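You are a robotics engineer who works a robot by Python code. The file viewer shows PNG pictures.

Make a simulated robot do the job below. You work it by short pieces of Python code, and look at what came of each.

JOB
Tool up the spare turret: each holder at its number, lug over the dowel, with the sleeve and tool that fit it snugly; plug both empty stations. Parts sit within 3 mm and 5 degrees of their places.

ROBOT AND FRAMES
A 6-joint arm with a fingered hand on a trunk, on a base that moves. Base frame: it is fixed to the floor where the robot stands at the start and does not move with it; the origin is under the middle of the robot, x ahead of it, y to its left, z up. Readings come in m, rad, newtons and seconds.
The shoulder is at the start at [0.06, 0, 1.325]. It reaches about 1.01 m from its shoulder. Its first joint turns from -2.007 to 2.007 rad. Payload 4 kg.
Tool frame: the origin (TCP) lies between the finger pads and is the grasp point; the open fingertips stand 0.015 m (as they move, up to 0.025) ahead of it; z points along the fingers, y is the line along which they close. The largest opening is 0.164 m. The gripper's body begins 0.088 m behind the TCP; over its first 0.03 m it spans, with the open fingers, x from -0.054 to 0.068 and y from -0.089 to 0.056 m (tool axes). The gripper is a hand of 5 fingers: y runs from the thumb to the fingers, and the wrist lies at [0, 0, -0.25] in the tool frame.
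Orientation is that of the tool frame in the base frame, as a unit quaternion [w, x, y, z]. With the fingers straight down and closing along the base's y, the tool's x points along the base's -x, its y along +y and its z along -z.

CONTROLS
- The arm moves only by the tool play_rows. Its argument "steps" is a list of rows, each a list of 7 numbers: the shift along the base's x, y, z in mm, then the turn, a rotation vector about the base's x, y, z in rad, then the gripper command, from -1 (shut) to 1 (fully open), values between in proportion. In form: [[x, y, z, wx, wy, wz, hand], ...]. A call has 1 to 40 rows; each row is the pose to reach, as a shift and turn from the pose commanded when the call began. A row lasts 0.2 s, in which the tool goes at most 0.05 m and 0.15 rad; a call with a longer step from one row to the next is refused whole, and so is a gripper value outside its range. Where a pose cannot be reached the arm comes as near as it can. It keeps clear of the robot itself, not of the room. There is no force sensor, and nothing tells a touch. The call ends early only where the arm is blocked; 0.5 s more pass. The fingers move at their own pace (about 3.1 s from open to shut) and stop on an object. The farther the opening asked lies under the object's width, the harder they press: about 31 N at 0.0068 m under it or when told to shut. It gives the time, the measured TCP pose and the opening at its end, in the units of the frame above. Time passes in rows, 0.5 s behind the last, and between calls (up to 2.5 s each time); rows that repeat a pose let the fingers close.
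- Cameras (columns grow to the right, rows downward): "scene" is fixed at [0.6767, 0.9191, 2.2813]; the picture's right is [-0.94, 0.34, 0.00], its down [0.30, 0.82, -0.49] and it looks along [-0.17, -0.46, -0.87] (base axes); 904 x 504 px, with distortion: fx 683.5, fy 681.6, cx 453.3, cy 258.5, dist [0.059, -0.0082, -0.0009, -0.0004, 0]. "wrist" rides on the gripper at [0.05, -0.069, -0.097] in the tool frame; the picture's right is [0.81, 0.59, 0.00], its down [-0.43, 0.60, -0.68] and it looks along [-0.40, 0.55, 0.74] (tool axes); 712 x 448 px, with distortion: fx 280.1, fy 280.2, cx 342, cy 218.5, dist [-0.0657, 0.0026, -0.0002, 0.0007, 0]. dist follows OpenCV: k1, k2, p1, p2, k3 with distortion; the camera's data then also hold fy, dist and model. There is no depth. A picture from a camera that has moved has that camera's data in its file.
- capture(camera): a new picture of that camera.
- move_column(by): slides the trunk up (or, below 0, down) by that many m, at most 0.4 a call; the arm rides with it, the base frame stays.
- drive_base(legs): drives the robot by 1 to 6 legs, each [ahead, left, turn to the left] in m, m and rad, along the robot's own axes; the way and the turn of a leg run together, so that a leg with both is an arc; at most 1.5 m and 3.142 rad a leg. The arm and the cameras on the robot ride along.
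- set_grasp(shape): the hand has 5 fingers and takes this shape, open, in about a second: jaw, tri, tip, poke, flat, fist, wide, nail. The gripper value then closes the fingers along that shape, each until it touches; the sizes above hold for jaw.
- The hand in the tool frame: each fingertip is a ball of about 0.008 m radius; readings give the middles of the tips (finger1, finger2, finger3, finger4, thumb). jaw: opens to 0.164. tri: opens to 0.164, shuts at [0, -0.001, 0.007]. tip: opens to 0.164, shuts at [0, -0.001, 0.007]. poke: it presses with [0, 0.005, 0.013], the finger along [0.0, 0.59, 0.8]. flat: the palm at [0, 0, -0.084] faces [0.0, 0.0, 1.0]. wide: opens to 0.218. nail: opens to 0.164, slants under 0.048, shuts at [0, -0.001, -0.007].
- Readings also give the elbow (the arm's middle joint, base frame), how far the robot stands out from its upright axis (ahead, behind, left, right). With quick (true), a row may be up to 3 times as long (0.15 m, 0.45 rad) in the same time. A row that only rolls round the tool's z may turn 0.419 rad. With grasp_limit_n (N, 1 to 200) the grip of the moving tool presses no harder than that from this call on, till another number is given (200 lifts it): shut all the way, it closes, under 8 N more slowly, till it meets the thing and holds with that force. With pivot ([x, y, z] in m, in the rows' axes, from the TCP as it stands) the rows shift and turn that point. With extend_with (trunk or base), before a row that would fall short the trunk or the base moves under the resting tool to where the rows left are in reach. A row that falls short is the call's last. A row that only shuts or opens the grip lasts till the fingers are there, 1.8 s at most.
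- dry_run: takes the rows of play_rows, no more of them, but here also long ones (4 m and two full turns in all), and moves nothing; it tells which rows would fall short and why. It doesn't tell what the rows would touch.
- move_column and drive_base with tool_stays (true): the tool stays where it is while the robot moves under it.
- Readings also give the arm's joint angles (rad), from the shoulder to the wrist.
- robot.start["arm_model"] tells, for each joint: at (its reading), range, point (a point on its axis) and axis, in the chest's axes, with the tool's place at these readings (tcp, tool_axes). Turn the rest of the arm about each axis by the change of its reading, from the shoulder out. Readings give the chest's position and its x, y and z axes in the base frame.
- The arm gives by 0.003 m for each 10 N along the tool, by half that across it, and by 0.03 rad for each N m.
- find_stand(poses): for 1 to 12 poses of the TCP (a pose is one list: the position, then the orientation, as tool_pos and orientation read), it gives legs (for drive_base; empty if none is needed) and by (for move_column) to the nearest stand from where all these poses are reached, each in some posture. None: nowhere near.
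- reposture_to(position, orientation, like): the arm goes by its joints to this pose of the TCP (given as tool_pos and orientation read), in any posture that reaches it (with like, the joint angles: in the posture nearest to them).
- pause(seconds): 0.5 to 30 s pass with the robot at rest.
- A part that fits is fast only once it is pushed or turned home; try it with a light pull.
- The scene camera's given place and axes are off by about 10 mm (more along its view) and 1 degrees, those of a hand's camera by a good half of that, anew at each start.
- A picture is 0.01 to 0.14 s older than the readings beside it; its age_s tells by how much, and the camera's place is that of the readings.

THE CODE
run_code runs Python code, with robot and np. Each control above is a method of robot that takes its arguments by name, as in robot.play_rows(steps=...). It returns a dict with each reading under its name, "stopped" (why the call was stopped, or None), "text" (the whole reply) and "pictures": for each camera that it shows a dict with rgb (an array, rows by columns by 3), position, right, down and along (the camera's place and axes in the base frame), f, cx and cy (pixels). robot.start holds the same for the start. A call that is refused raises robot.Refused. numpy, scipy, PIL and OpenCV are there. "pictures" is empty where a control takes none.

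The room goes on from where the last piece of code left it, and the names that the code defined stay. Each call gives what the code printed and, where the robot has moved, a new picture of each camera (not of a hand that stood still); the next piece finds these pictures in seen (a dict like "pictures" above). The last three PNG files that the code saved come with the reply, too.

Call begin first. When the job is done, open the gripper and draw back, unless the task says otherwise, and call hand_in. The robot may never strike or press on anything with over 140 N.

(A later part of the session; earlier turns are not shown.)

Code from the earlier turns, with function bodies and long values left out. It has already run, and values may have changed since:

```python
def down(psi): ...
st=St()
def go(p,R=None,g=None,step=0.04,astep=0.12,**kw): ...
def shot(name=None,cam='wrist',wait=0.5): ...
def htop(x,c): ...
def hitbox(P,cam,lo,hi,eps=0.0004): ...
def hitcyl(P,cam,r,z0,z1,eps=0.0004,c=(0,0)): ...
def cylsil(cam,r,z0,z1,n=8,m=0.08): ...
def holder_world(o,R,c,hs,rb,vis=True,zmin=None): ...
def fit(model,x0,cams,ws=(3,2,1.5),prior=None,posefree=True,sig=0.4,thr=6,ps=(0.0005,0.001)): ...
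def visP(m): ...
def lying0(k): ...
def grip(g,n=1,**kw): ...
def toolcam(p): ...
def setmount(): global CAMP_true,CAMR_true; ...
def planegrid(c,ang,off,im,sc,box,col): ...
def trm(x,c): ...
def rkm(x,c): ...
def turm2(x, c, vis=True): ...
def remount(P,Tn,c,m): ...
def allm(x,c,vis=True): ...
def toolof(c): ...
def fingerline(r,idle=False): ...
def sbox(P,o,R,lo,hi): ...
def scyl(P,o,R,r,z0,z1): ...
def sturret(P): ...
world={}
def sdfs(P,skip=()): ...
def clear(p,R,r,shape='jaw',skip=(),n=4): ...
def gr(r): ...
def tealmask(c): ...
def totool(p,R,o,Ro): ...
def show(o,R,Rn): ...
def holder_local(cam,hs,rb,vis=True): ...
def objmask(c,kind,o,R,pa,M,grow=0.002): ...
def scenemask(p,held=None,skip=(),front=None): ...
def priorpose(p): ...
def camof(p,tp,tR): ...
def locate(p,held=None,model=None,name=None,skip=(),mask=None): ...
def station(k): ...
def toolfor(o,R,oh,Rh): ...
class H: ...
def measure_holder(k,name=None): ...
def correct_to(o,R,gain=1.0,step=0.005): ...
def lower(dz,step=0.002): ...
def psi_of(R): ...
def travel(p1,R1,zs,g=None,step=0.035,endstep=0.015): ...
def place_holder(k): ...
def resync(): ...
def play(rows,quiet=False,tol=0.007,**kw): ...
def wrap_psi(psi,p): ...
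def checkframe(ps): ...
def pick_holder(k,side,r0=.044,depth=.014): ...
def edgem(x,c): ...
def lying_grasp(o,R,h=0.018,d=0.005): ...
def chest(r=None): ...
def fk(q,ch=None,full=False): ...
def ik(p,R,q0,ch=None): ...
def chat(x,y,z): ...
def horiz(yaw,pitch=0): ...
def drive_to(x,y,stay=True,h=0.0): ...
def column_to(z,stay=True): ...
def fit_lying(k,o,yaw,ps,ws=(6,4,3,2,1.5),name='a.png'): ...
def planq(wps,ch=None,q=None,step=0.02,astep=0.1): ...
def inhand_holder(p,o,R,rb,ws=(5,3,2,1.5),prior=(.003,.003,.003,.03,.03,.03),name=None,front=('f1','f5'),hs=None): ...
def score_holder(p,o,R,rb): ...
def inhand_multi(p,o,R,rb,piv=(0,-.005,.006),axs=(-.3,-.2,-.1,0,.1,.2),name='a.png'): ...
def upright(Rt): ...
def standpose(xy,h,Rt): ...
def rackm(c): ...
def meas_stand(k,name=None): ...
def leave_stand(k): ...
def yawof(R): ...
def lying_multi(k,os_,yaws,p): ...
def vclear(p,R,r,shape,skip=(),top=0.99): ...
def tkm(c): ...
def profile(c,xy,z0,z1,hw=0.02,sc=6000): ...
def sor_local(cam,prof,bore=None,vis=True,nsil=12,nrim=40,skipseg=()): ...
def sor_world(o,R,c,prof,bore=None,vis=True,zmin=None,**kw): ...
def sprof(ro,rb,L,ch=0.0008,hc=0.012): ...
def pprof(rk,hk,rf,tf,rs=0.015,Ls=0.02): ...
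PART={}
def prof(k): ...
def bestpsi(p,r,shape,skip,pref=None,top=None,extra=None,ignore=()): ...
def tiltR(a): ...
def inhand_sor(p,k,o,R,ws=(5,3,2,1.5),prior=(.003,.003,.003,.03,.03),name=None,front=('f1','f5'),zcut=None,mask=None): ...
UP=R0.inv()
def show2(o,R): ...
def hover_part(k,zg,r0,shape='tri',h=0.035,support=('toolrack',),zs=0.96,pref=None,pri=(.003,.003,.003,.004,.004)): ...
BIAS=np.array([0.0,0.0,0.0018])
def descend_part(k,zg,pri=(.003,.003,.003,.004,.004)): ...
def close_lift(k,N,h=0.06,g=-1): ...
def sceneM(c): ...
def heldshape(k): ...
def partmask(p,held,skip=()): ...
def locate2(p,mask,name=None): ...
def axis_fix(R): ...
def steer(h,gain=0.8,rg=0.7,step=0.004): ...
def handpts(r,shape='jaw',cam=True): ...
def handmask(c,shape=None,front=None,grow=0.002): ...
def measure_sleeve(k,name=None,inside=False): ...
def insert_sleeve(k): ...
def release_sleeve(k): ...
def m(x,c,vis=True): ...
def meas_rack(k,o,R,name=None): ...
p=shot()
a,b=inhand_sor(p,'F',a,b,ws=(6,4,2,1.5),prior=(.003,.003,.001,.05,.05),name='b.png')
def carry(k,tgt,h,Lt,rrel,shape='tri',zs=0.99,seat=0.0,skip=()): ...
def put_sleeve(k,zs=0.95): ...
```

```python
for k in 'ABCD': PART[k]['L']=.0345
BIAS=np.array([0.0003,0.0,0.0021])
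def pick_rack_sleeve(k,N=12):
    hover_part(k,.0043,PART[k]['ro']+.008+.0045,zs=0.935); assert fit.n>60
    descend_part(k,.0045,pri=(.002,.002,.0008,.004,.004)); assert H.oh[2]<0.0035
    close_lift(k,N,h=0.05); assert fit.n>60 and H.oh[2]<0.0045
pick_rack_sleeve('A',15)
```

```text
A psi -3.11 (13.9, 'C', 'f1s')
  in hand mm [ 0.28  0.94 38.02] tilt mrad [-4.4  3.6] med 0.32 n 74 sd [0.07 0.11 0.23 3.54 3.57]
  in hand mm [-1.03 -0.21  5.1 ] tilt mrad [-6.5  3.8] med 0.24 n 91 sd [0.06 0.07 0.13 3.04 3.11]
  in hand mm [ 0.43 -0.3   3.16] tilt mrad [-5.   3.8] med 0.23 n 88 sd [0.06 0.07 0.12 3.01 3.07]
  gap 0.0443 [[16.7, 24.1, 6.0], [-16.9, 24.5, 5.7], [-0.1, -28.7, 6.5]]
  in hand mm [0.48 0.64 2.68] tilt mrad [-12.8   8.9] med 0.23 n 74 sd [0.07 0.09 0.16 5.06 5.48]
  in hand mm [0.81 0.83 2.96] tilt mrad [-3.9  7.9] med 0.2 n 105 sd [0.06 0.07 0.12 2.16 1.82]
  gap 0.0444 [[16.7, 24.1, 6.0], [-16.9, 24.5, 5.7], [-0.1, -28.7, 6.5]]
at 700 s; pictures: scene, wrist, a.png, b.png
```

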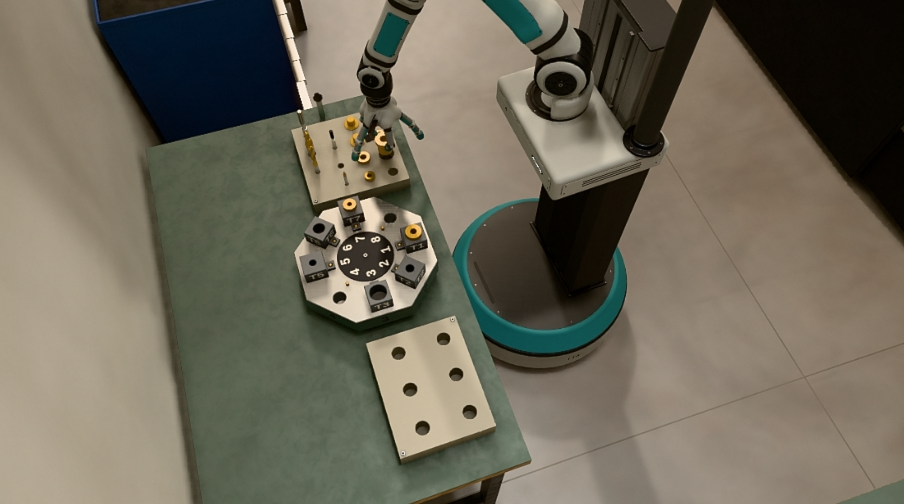

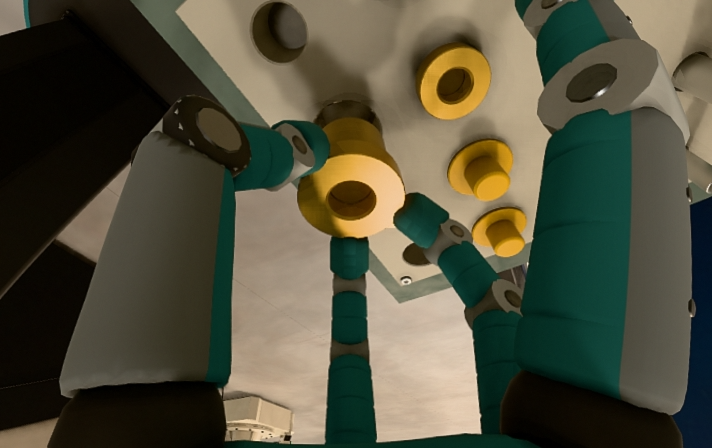

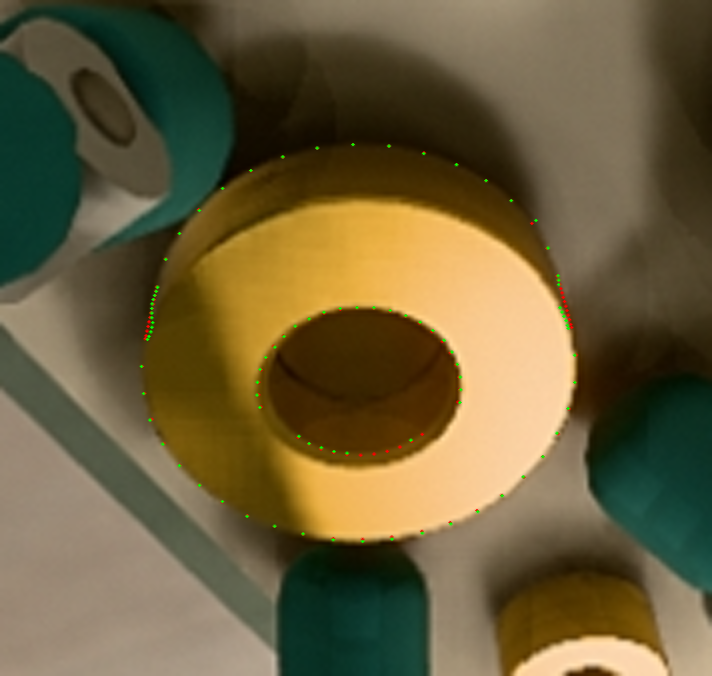

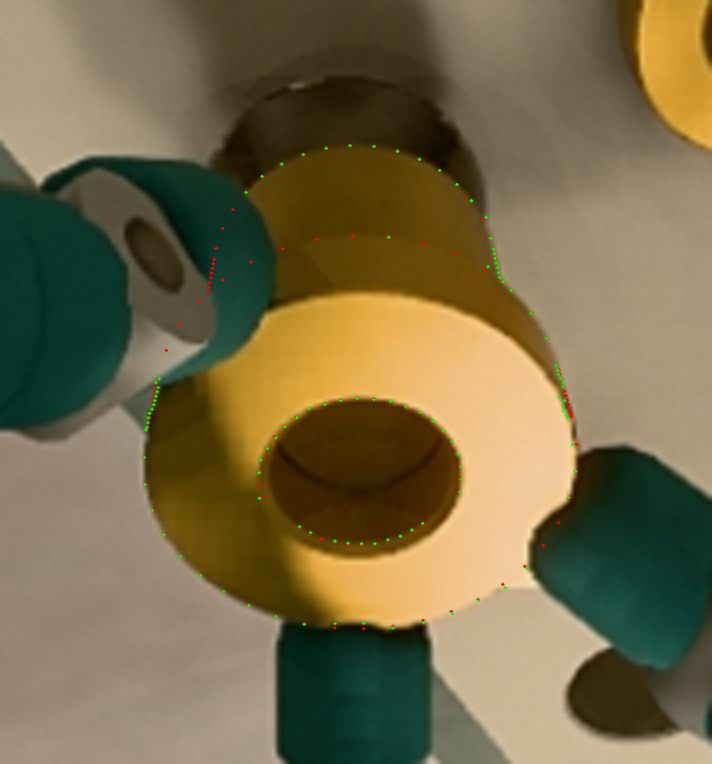

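```python
put_sleeve('A',0.955); insert_sleeve('A'); release_sleeve('A')
```

```text
place psi -3.19 (21.5, 'T2', 'f3')
  in hand mm [1.22 0.48 3.11] tilt mrad [-2.9 21.1] med 0.24 n 102 sd [0.06 0.08 0.12 2.24 1.92]
  in hand [1.2 0.5 3.1] (0.23, 102) | tip err [ 0.8   2.67 15.24] top err [ 0.58  3.04 61.74] axis [-4.8  7.9] | push 2.7 loc n 295 med 0.34 dp [0.2 0.3 0.4] gap 0.044
  in hand [1.2 0.6 3.2] (0.25, 101) | tip err [-0.16 -1.96  3.39] top err [-0.51 -1.62 49.89] axis [-7.5  7.3] | push 2.5 loc n 271 med 0.30 dp [-0.2  0.5 -0.4] gap 0.044
  in hand [1.3 0.6 3.2] (0.28, 99) | tip err [ 0.25 -1.08  2.55] top err [ 0.28 -0.68 49.05] axis [0.5 8.8] | push 2.4 loc n 262 med 0.27 dp [-0.1  0.7  0.2] gap 0.044
  in hand [1.3 0.6 3.4] (0.34, 102) | tip err [ 0.36 -0.41  3.41] top err [ 0.1  -0.15 49.91] axis [-5.6  5.7] | push 2.9 loc n 265 med 0.27 dp [0.1 0.2 0.2] gap 0.0439
  in hand [1.2 0.7 3.5] (0.37, 89) | tip err [ 0.21 -0.58 -7.54] top err [ 0.05 -0.29 38.95] axis [-3.4  6.3] | push 3.5 loc n 270 med 0.31 dp [ 0.1  0.4 -0.8] gap 0.0439
  in hand [1.2 0.6 3.4] (0.25, 81) | tip err [  0.84   1.62 -29.8 ] top err [ 0.81  1.87 16.7 ] axis [-0.5  5.4] | push 2.6 loc n 254 med 0.40 dp [0.2 0.5 0.6] gap 0.0441
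  in hand [1.1 0.7 3.3] (0.33, 73) | tip err [  0.03  -1.02 -35.03] top err [-0.15 -0.64 11.47] axis [-3.9  8.2] | push 2.3 loc n 246 med 0.29 dp [-0.5  0.5 -0.6] gap 0.0442
  in hand [1.6 1.  3.3] (0.39, 77) | tip err [ -0.12  -1.23 -35.27] top err [-0.27 -0.76 11.23] axis [-3.1 10.1] | push 2.2 loc n 271 med 0.32 dp [-0.3  0.5 -0.7] gap 0.0552
at 721 s; pictures: scene, wrist, a.png, b.png
```

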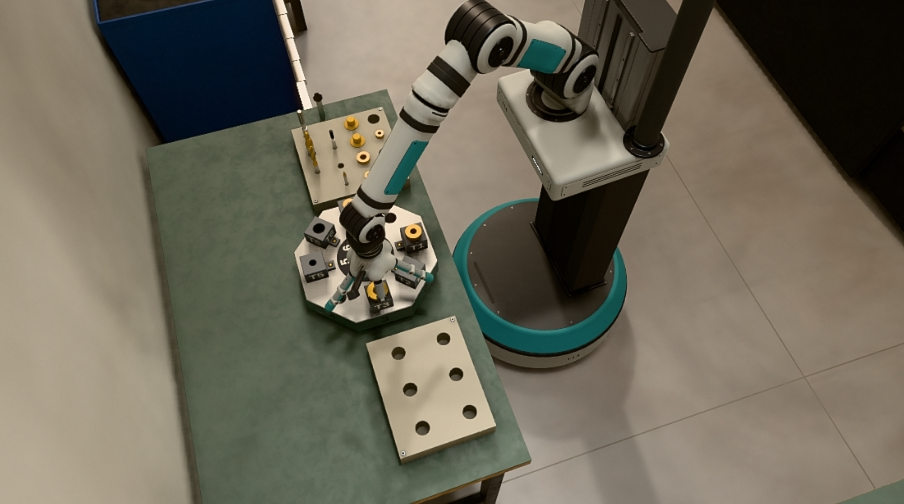

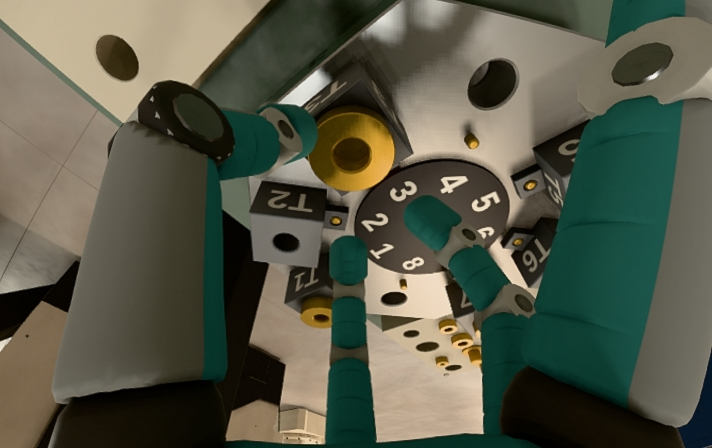

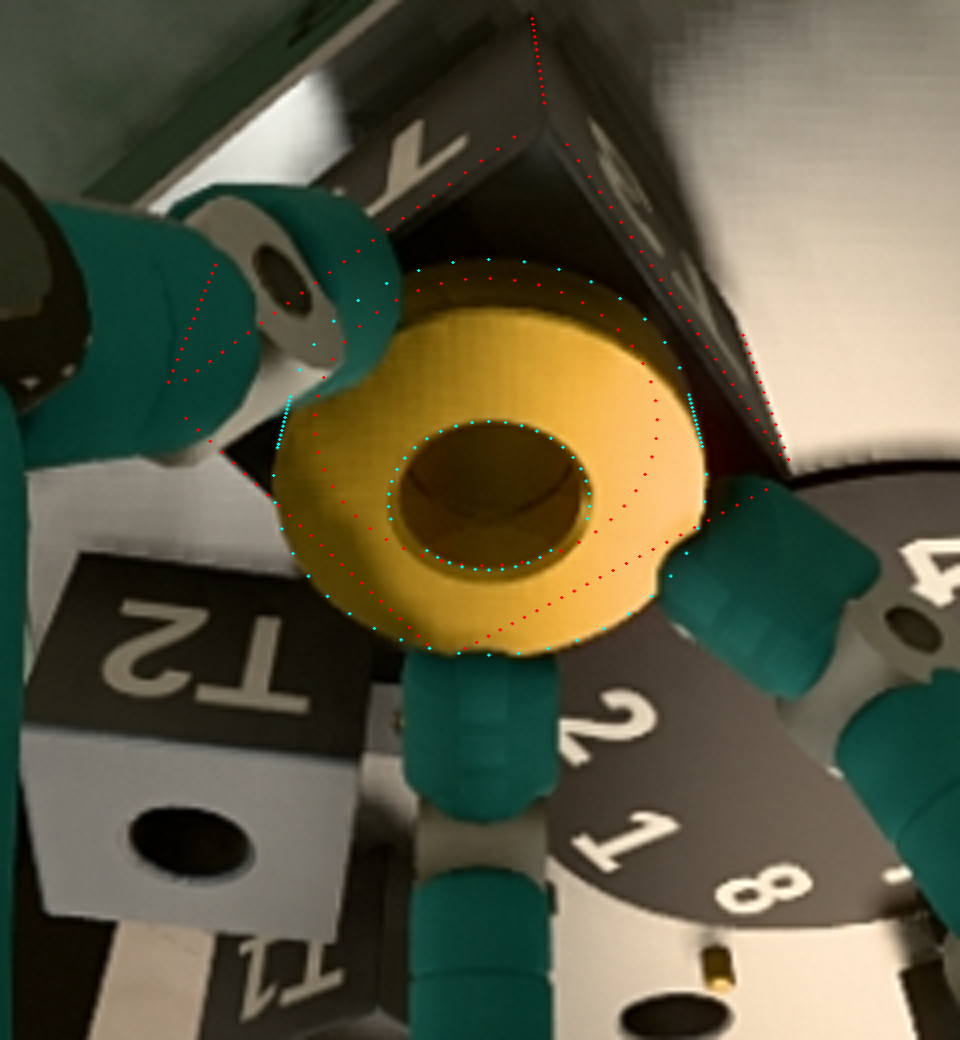

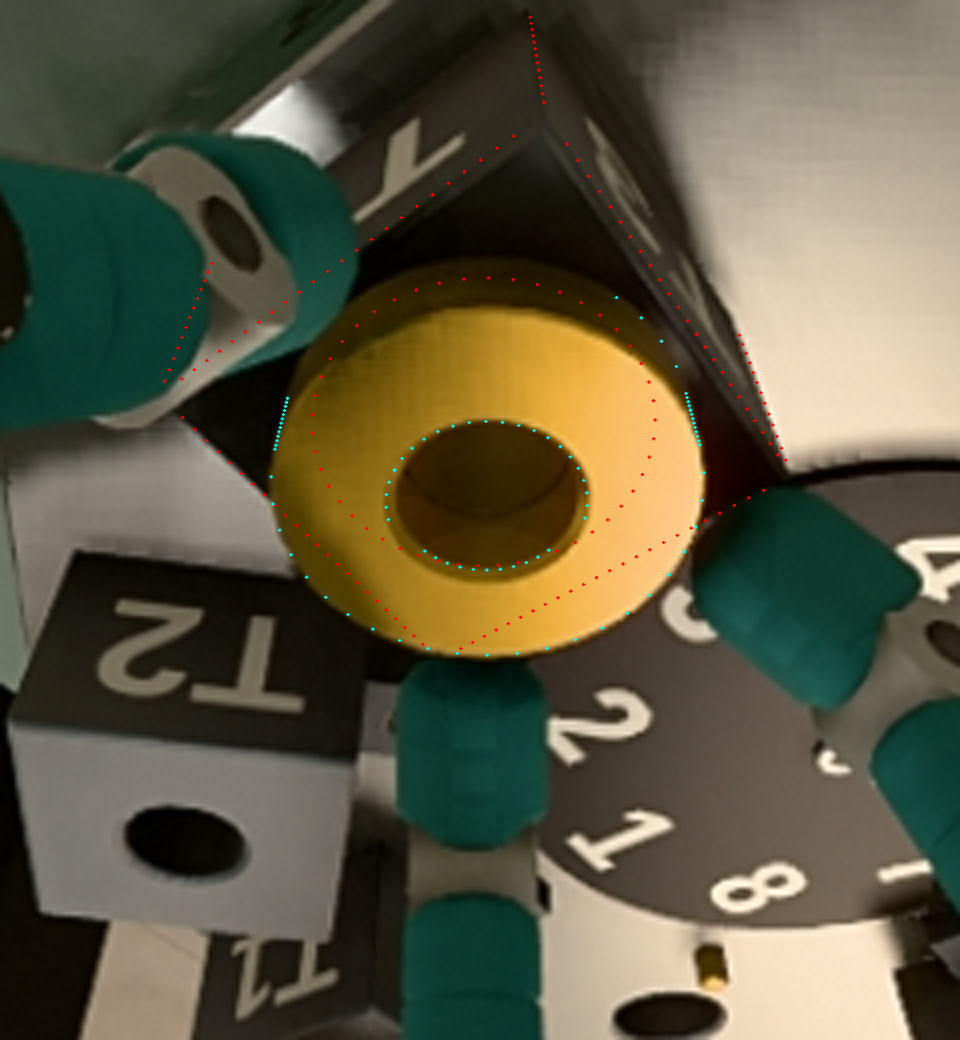

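```python
pick_rack_sleeve('C'); put_sleeve('C',0.955); insert_sleeve('C'); release_sleeve('C')
```

```text
C psi 0.58 (14.6, 'cdrill', 'f4s')
  in hand mm [ 1.3   0.72 37.09] tilt mrad [-1.3  2.3] med 0.16 n 81 sd [0.1  0.17 0.33 3.71 3.62]
  in hand mm [ 0.33 -0.49  5.74] tilt mrad [-5.1  2.1] med 0.23 n 94 sd [0.08 0.11 0.18 3.47 3.48]
  in hand mm [-0.4  -0.12  2.94] tilt mrad [-3.7  2.6] med 0.26 n 96 sd [0.09 0.11 0.19 3.44 3.46]
  gap 0.0228 [[10.6, 15.9, 7.8], [-12.4, 16.5, 7.0], [0.0, -18.2, 5.5]]
  in hand mm [-0.35  1.07  3.31] tilt mrad [-27.9 -20.2] med 0.3 n 82 sd [0.11 0.15 0.23 8.47 6.99]
  in hand mm [-0.49  0.87  2.75] tilt mrad [20.4 20.7] med 0.18 n 101 sd [0.1  0.15 0.21 2.32 1.99]
  gap 0.0234 [[10.3, 16.6, 6.6], [-12.2, 16.3, 6.1], [0.0, -17.2, 7.1]]
place psi 0.11 (18.4, 'T3', 'f4s')
  in hand mm [-0.57  0.77  2.94] tilt mrad [38.4 13.4] med 0.18 n 102 sd [0.09 0.14 0.2  2.27 1.95]
  in hand [-0.5  0.8  2.9] (0.19, 104) | tip err [-1.03 -1.23 14.09] top err [ 0.23 -0.54 60.56] axis [27.  14.8] | push 2.7 loc n 301 med 0.24 dp [ 0.2 -0.2 -0.3] gap 0.023
  in hand [-0.3  0.9  3.2] (0.24, 102) | tip err [ 0.26 -0.81  4.69] top err [-0.28 -0.23 51.18] axis [-11.7  12.5] | push 3.2 loc n 303 med 0.37 dp [-0.6 -0.6 -0.9] gap 0.0228
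  in hand [-0.1  0.9  3.2] (0.21, 102) | tip err [0.8  0.52 2.8 ] top err [-0.26  0.32 49.29] axis [-22.8  -4.3] | push 1.9 loc n 284 med 0.29 dp [ 0.2 -0.7 -0.2] gap 0.023
  in hand [-0.1  0.9  3.2] (0.21, 104) | tip err [0.85 0.67 2.54] top err [ 0.19  0.42 49.03] axis [-14.3  -5.5] | push -0.3 loc n 286 med 0.38 dp [-0.5 -1.2  0.8] gap 0.023
  in hand [-0.1  0.9  3.3] (0.22, 102) | tip err [-0.09 -0.6   3.42] top err [-0.46 -0.49 49.92] axis [-7.9  2.3] | push 2.8 loc n 281 med 0.29 dp [ 0.1  0.  -0.3] gap 0.023
  in hand [-0.2  0.9  3.3] (0.23, 86) | tip err [ 0.19  0.22 -6.62] top err [-0.18  0.3  39.88] axis [-7.9  1.6] | push 2.7 loc n 239 med 0.26 dp [ 0.1 -0.4 -0.9] gap 0.023
  in hand [-0.3  0.7  3.2] (0.2, 76) | tip err [  0.36  -0.04 -30.59] top err [-0.07  0.09 15.91] axis [-9.2  2.9] | push 2.2 loc n 161 med 0.22 dp [ 0.5 -1.  -0.7] gap 0.023
  in hand [-0.6  0.6  3.2] (0.24, 67) | tip err [  0.76  -0.24 -34.66] top err [ 0.34 -0.13 11.84] axis [-9.   2.4] | push 2.0 loc n 154 med 0.24 dp [-0.5 -0.3  0.3] gap 0.0224
  in hand [-0.5  0.5  3.1] (0.22, 75) | tip err [  0.82  -0.4  -34.55] top err [ 0.37 -0.36 11.94] axis [-9.5  0.9] | push 2.0 loc n 164 med 0.16 dp [-0.5 -0.3  0.3] gap 0.037
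at 761 s; pictures: scene, wrist, a.png, b.png
```

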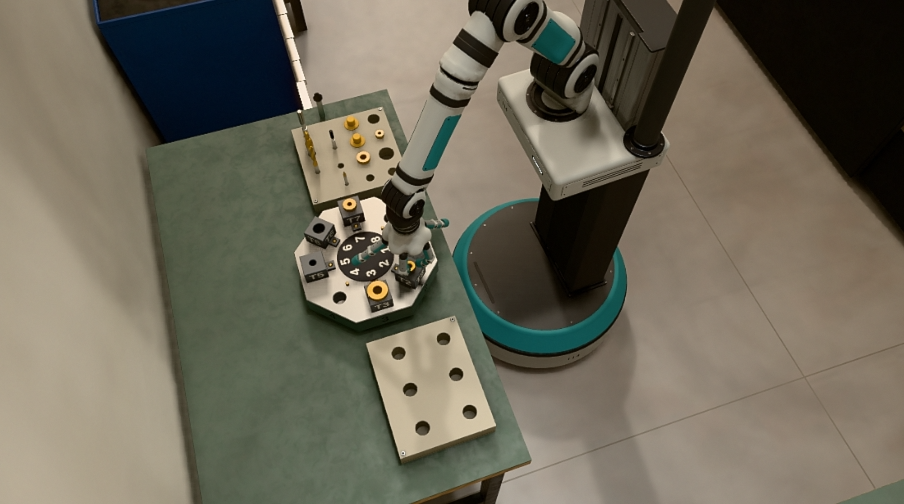

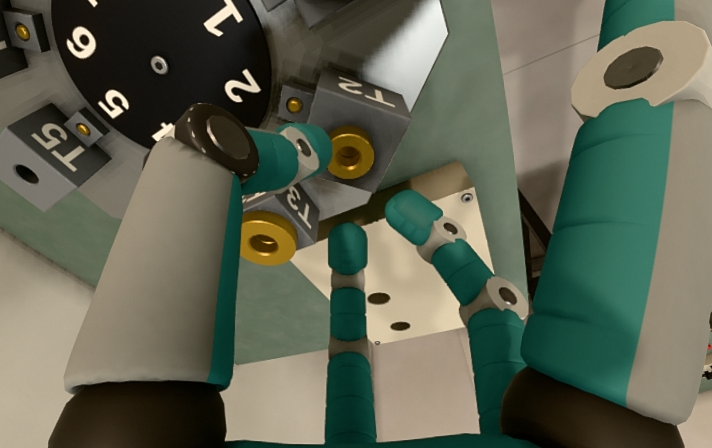

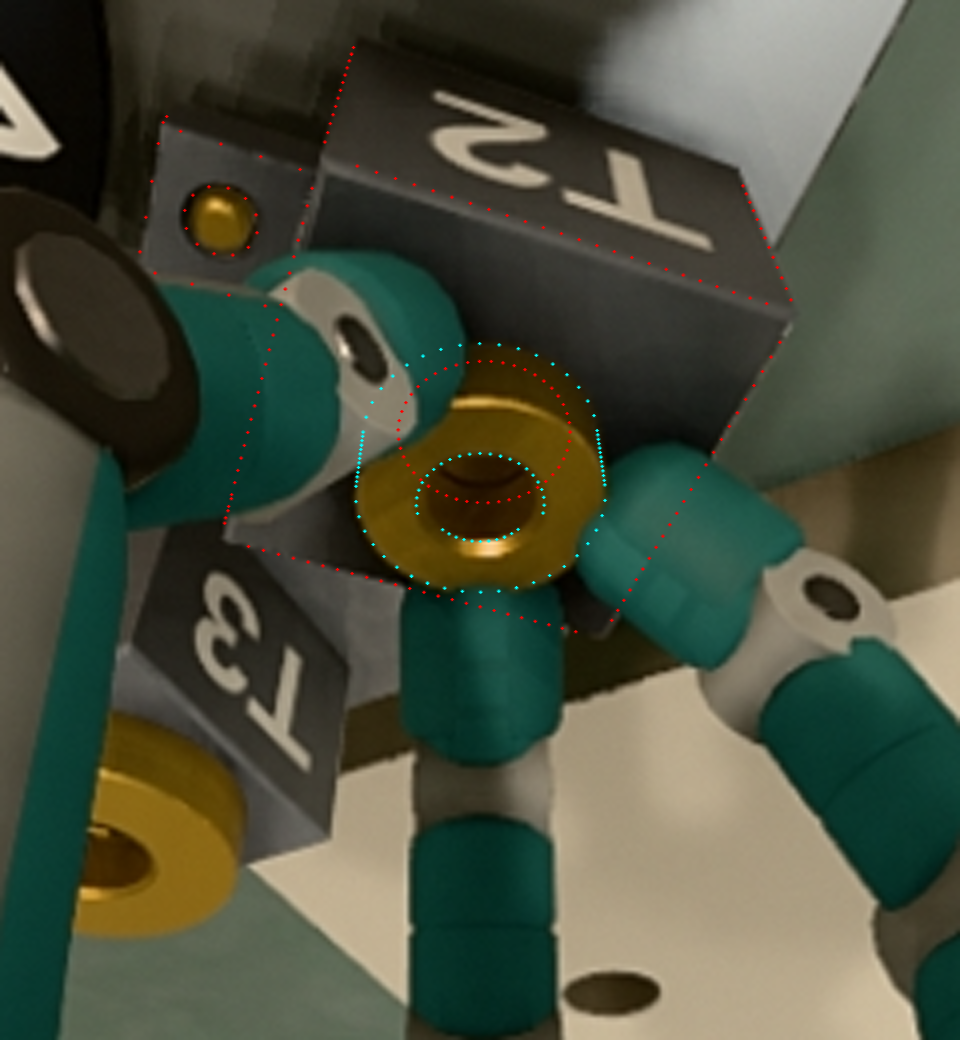

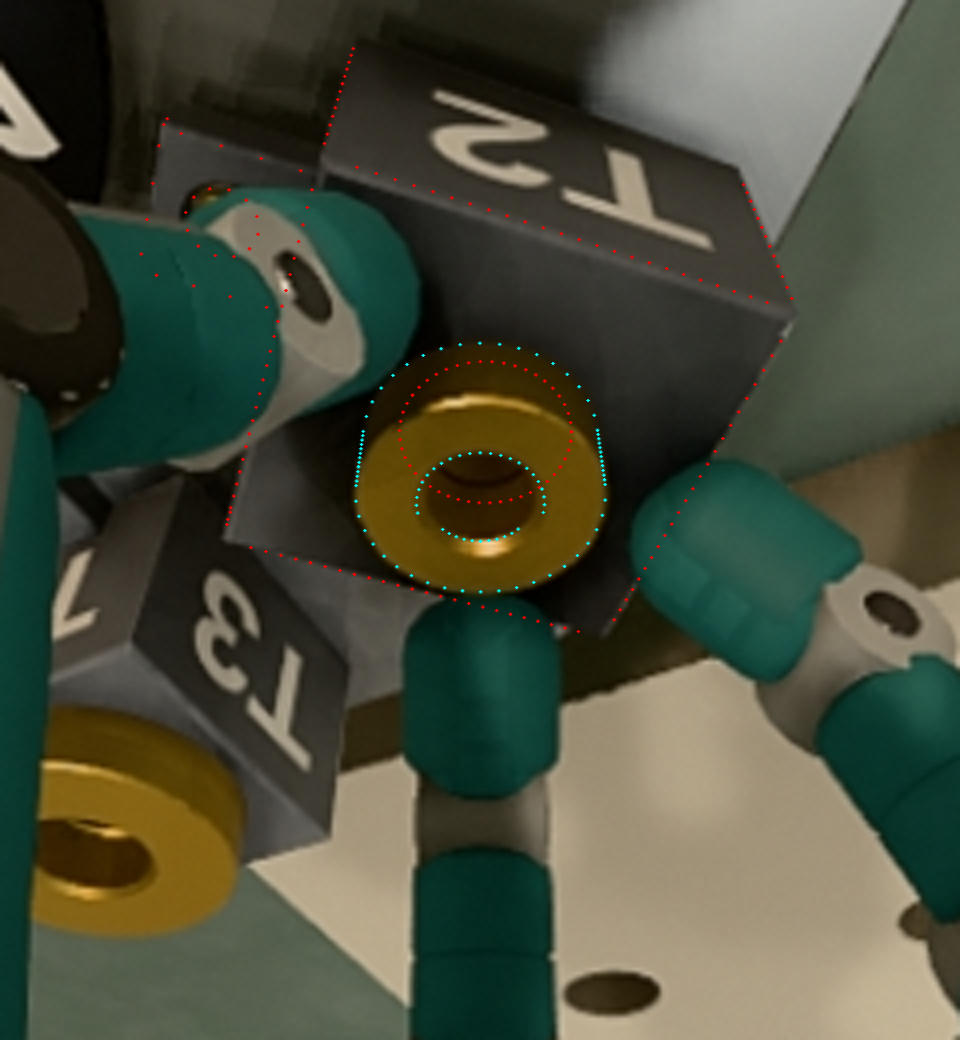

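```python
print(st.p, psi_of(st.R), st.g)
print({k:(v if k!='prof' else None) for k,v in PART['B'].items()})
print({k:(v if k!='prof' else None) for k,v in PART['D'].items()})
pick_rack_sleeve('B')
```

```text
[0.4963 0.1758 0.9207] 0.11148280835594293 -0.5634146341463414
{'ro': 0.0179, 'rb': 0.013900000000000001, 'L': 0.0345, 'bore': (0.0081, 0.001), 'to': 'T6'}
{'ro': 0.0119, 'rb': 0.0079, 'L': 0.0345, 'bore': (0.0041, 0.001), 'to': 'T5'}
B psi -0.85 (14.4, 'tap', 'f4')
  in hand mm [ 0.68 -0.38 37.09] tilt mrad [-4.3  3.9] med 0.22 n 78 sd [0.08 0.13 0.27 3.66 3.65]
  in hand mm [-0.46  0.4   6.51] tilt mrad [-6.2  8.8] med 0.28 n 90 sd [0.07 0.1  0.16 3.43 3.43]
  in hand mm [-0.08  0.4   3.04] tilt mrad [-5.4  9.9] med 0.31 n 91 sd [0.07 0.1  0.15 3.42 3.42]
  gap 0.0315 [[12.6, 18.7, 5.7], [-13.5, 19.5, 6.8], [0.1, -22.1, 5.8]]
  in hand mm [-0.41  0.41  2.97] tilt mrad [-21.9  25.4] med 0.21 n 78 sd [0.08 0.12 0.19 6.77 6.23]
  in hand mm [-0.65  0.23  3.28] tilt mrad [31.  10.6] med 0.16 n 98 sd [0.07 0.1  0.15 2.2  1.89]
  gap 0.0302 [[12.6, 18.7, 5.7], [-14.1, 19.2, 7.1], [0.1, -22.1, 5.8]]
at 775 s; pictures: scene, wrist, a.png, b.png
```

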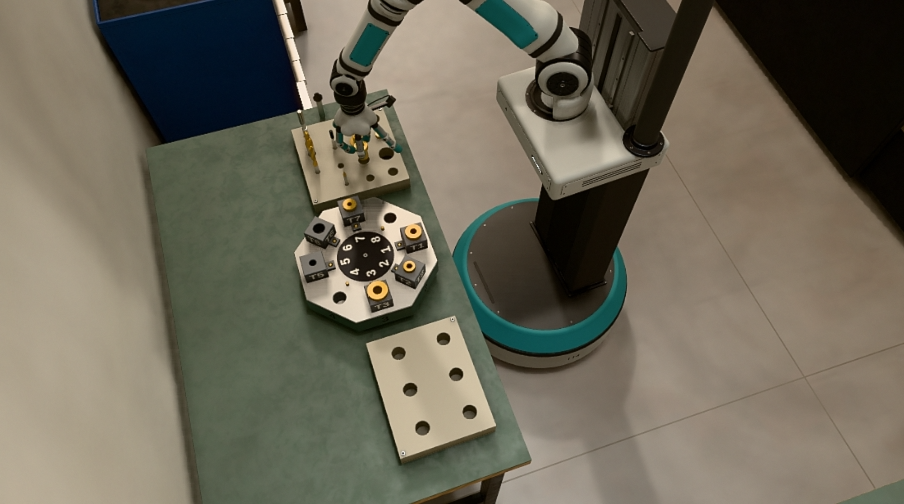

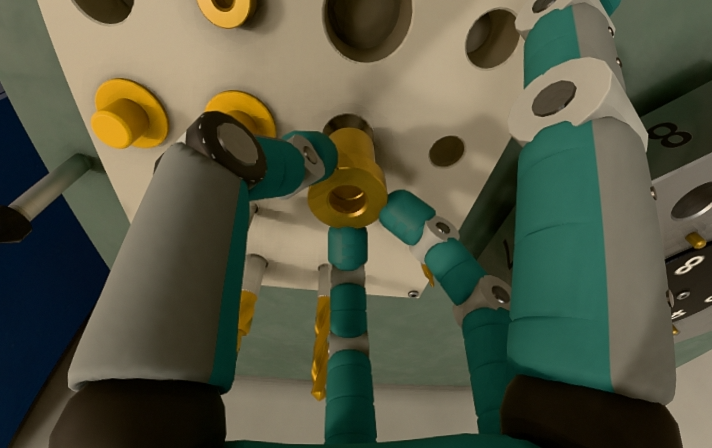

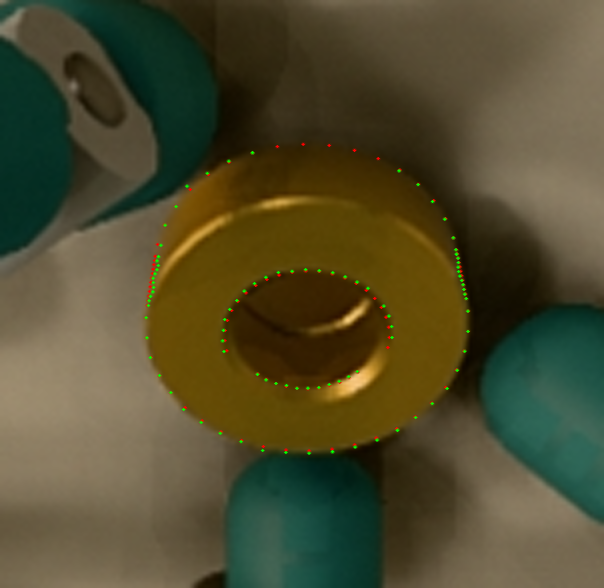

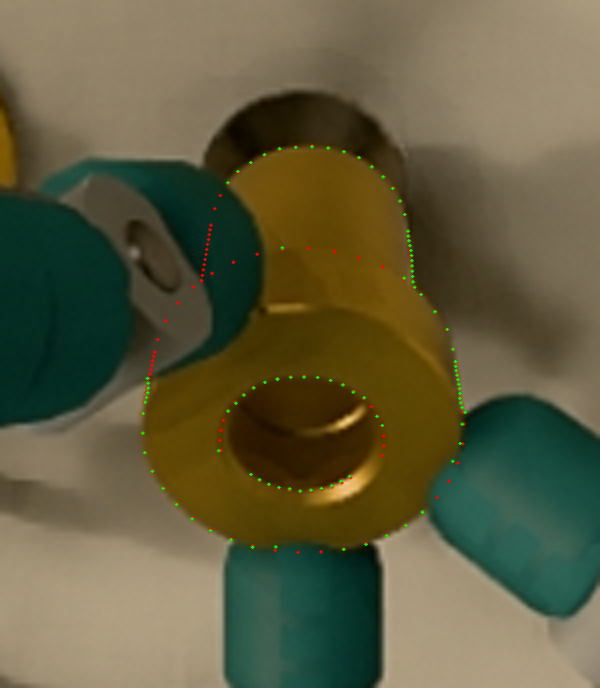

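```python
put_sleeve('B',0.955)
```

```text
place psi -0.88 (22.9, 'T5', 'f2')
  in hand mm [-0.43  0.02  3.23] tilt mrad [ 5.3 23. ] med 0.14 n 96 sd [0.07 0.1  0.15 2.26 1.87]
  in hand [-0.4  0.   3.2] (0.15, 94) | tip err [ 0.12 -0.91 14.92] top err [-0.99 -0.49 61.41] axis [-23.8   9.2] | push 3.2 loc n 252 med 0.25 dp [-0.4 -0.8 -0.6] gap 0.0306
at 781 s; pictures: scene, wrist, a.png
```

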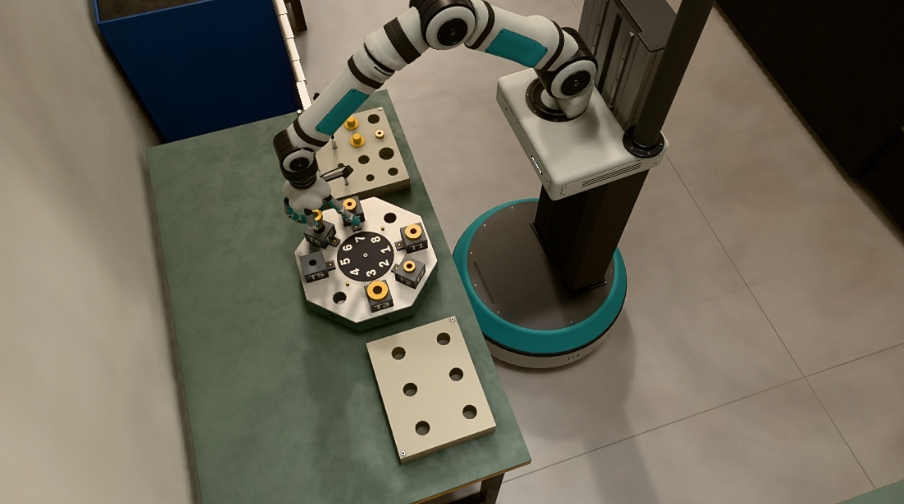

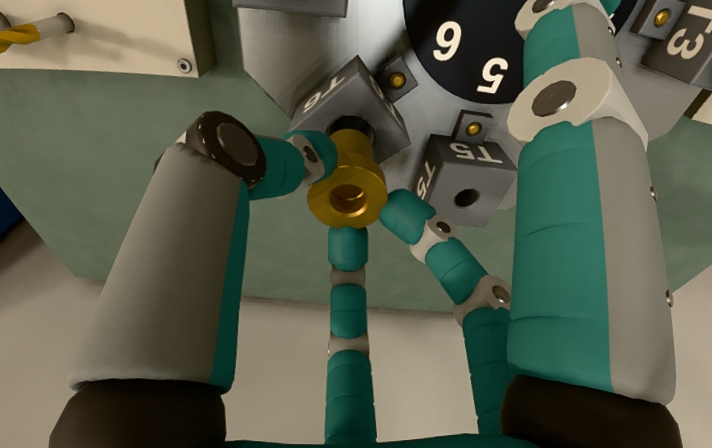

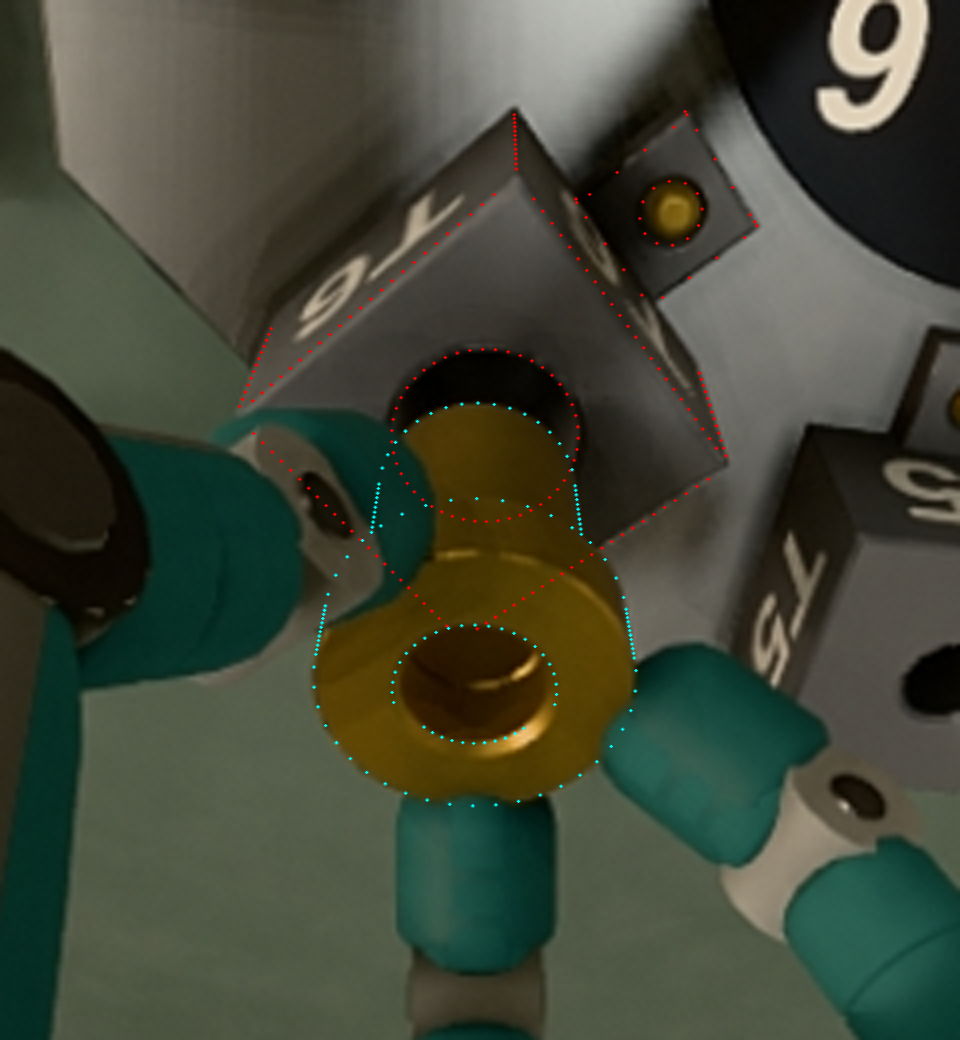

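```python
insert_sleeve('B')
```

```text
in hand [-0.4 -0.   3.2] (0.15, 96) | tip err [ 0.16 -0.68  3.7 ] top err [-0.06 -0.56 50.2 ] axis [-4.9  2.8] | push 2.6 loc n 198 med 0.38 dp [-1.  -0.8 -0.8] gap 0.0306
  in hand [-0.2  0.   3.2] (0.2, 100) | tip err [ 0.17 -0.87  3.65] top err [-0.18 -0.4  50.14] axis [-7.6 10.2] | push 3.3 loc n 203 med 0.37 dp [-0.9 -0.8 -0.8] gap 0.0305
  in hand [-0.1 -0.   3.2] (0.17, 96) | tip err [ 0.08 -0.29  3.  ] top err [ 0.06  0.21 49.5 ] axis [-0.6 10.9] | push 2.9 loc n 199 med 0.32 dp [-0.7 -0.8 -0.4] gap 0.0305
  in hand [-0.3  0.2  3.4] (0.32, 83) | tip err [-0.54 -0.02 -7.36] top err [-0.54  0.48 39.13] axis [ 0.1 10.6] | push 3.8 loc n 183 med 0.24 dp [-0.8 -0.7 -1.1] gap 0.0299
  in hand [-0.3  0.2  3.3] (0.27, 77) | tip err [ -0.72  -0.11 -30.71] top err [-0.75  0.44 15.78] axis [-0.8 11.8] | push 2.7 loc n 139 med 0.20 dp [-0.3 -0.9 -0.9] gap 0.0305
  in hand [-0.4  0.2  3.2] (0.26, 71) | tip err [ -0.62  -0.48 -34.13] top err [-0.7  -0.02 12.37] axis [-1.8  9.9] | push 3.7 loc n 136 med 0.23 dp [-0.5 -0.2 -0.7] gap 0.0305
at 791 s; pictures: scene, wrist, a.png
```

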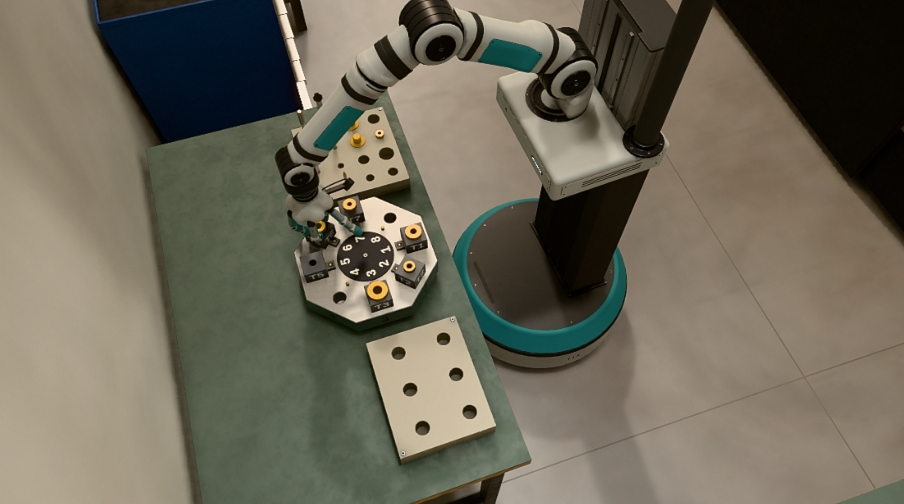

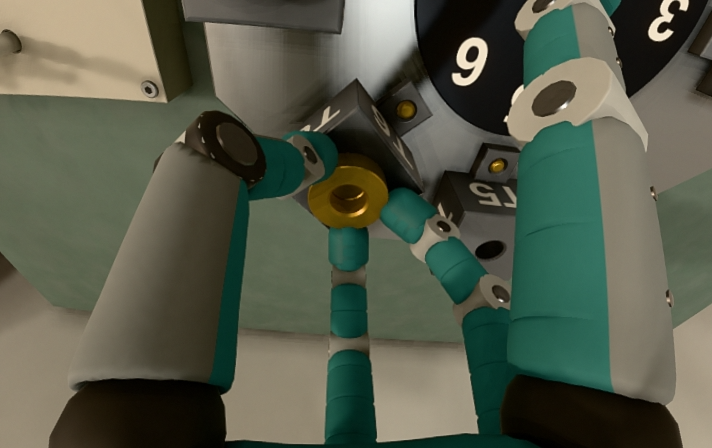

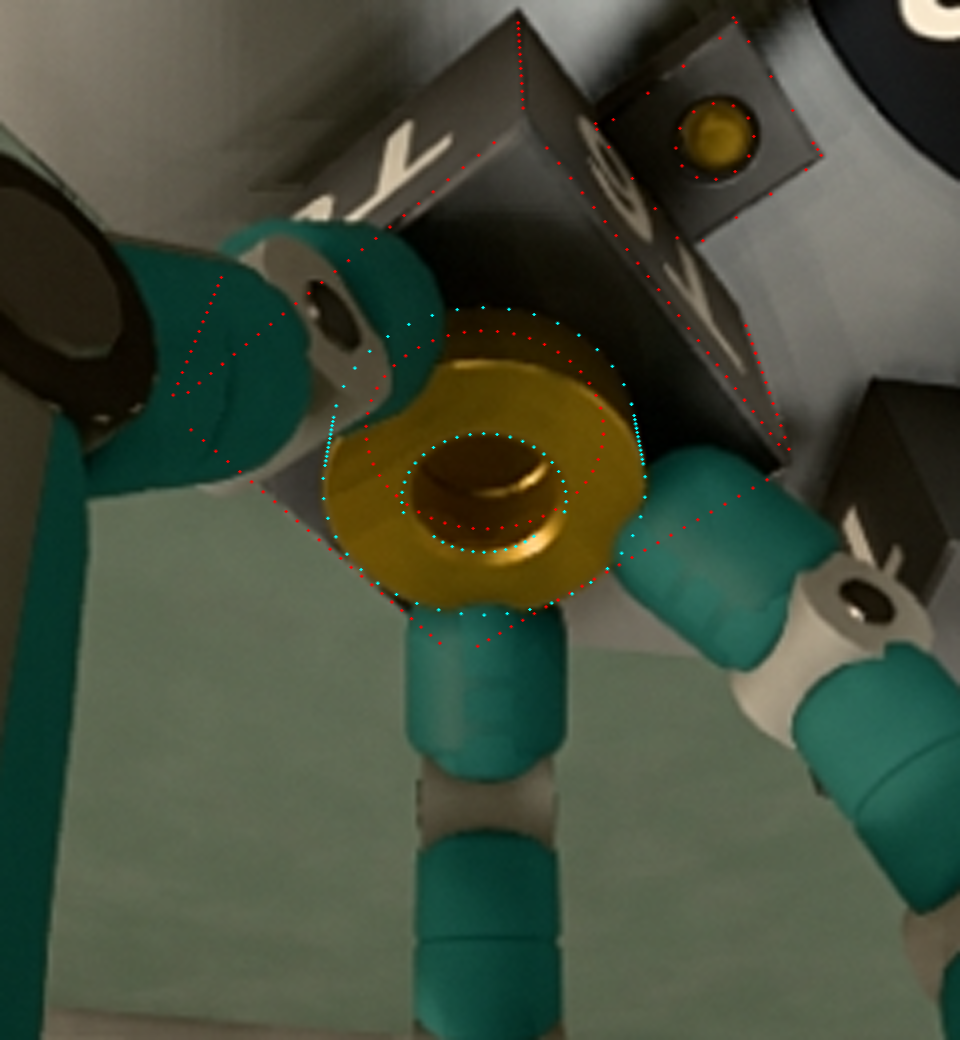

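```python
release_sleeve('B')
pick_rack_sleeve('D')
```

```text
in hand [-0.1 -1.1  3.5] (0.24, 84) | tip err [ -0.25  -0.47 -33.89] top err [-0.45 -0.07 12.61] axis [-4.3  8.6] | push 4.4 loc n 135 med 0.38 dp [-0.4  0.1 -1. ] gap 0.0434
D psi -1.73 (14.2, 'P1', 'f2')
  in hand mm [ 0.14 -0.94 37.3 ] tilt mrad [-2.1  1.2] med 0.25 n 72 sd [0.13 0.22 0.45 3.78 3.78]
  in hand mm [-0.06  0.6   6.99] tilt mrad [-1.1  5.9] med 0.26 n 89 sd [0.1  0.15 0.24 3.64 3.55]
  in hand mm [-0.24 -0.53  2.55] tilt mrad [1.1 5. ] med 0.23 n 91 sd [0.1  0.14 0.21 3.57 3.54]
  gap 0.0216 [[10.6, 13.7, 6.2], [-9.6, 14.2, 6.8], [0.0, -17.7, 6.8]]
  in hand mm [-1.    0.34  2.54] tilt mrad [25.9  9.5] med 0.29 n 80 sd [0.14 0.2  0.32 9.68 7.94]
  in hand mm [-0.96  0.62  2.71] tilt mrad [10.8  7.3] med 0.15 n 105 sd [0.12 0.18 0.26 2.48 2.13]
  gap 0.021 [[10.6, 13.7, 6.2], [-10.6, 13.5, 5.9], [0.0, -17.7, 6.8]]
at 809 s; pictures: scene, wrist, a.png, b.png
```

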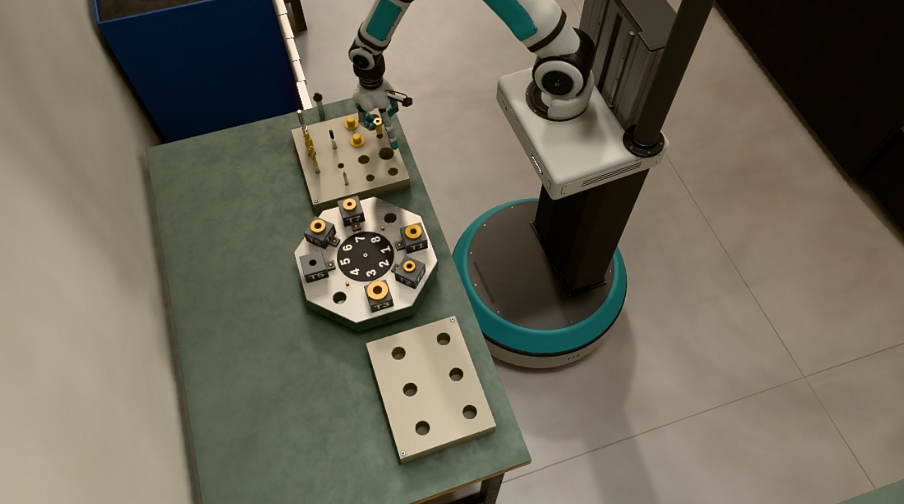

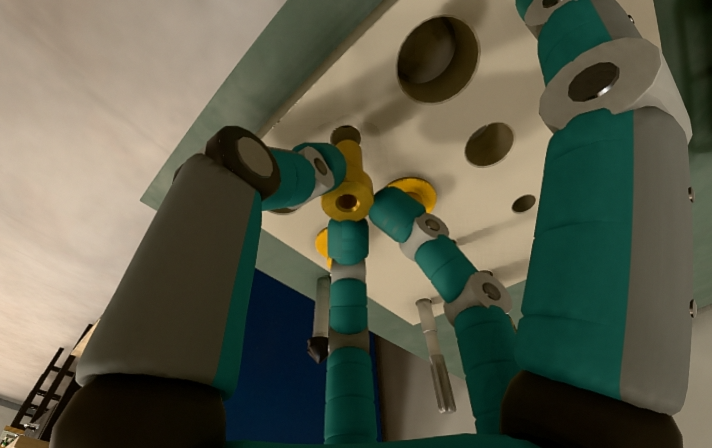

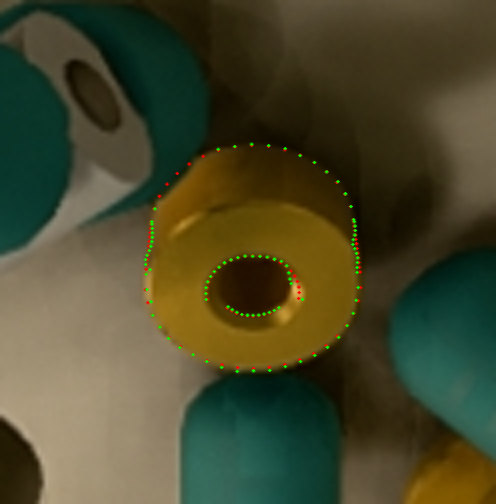

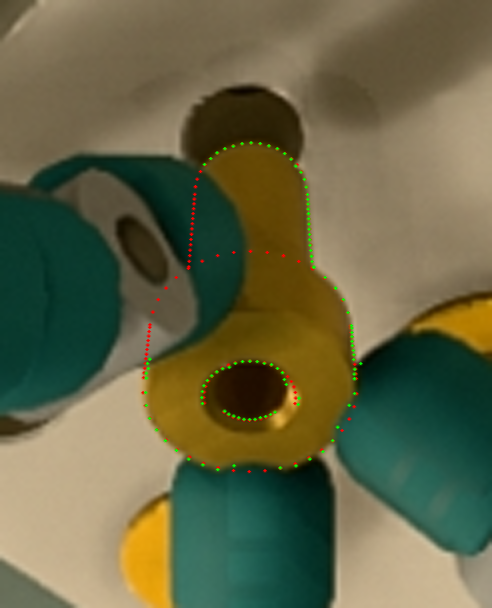

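```python
put_sleeve('D',0.955)
```

```text
place psi -2.25 (19.0, 'T6', 'f4s')
  in hand mm [-0.37  0.25  2.19] tilt mrad [-18.8  11.2] med 0.15 n 106 sd [0.11 0.17 0.24 2.39 2.06]
  in hand [-0.5  0.1  2. ] (0.16, 104) | tip err [-0.81  1.31 15.62] top err [-0.21  1.85 62.11] axis [12.8 11.7] | push 3.0 loc n 188 med 0.31 dp [-0.2  0.8 -0.9] gap 0.0214
at 817 s; pictures: scene, wrist, a.png
```

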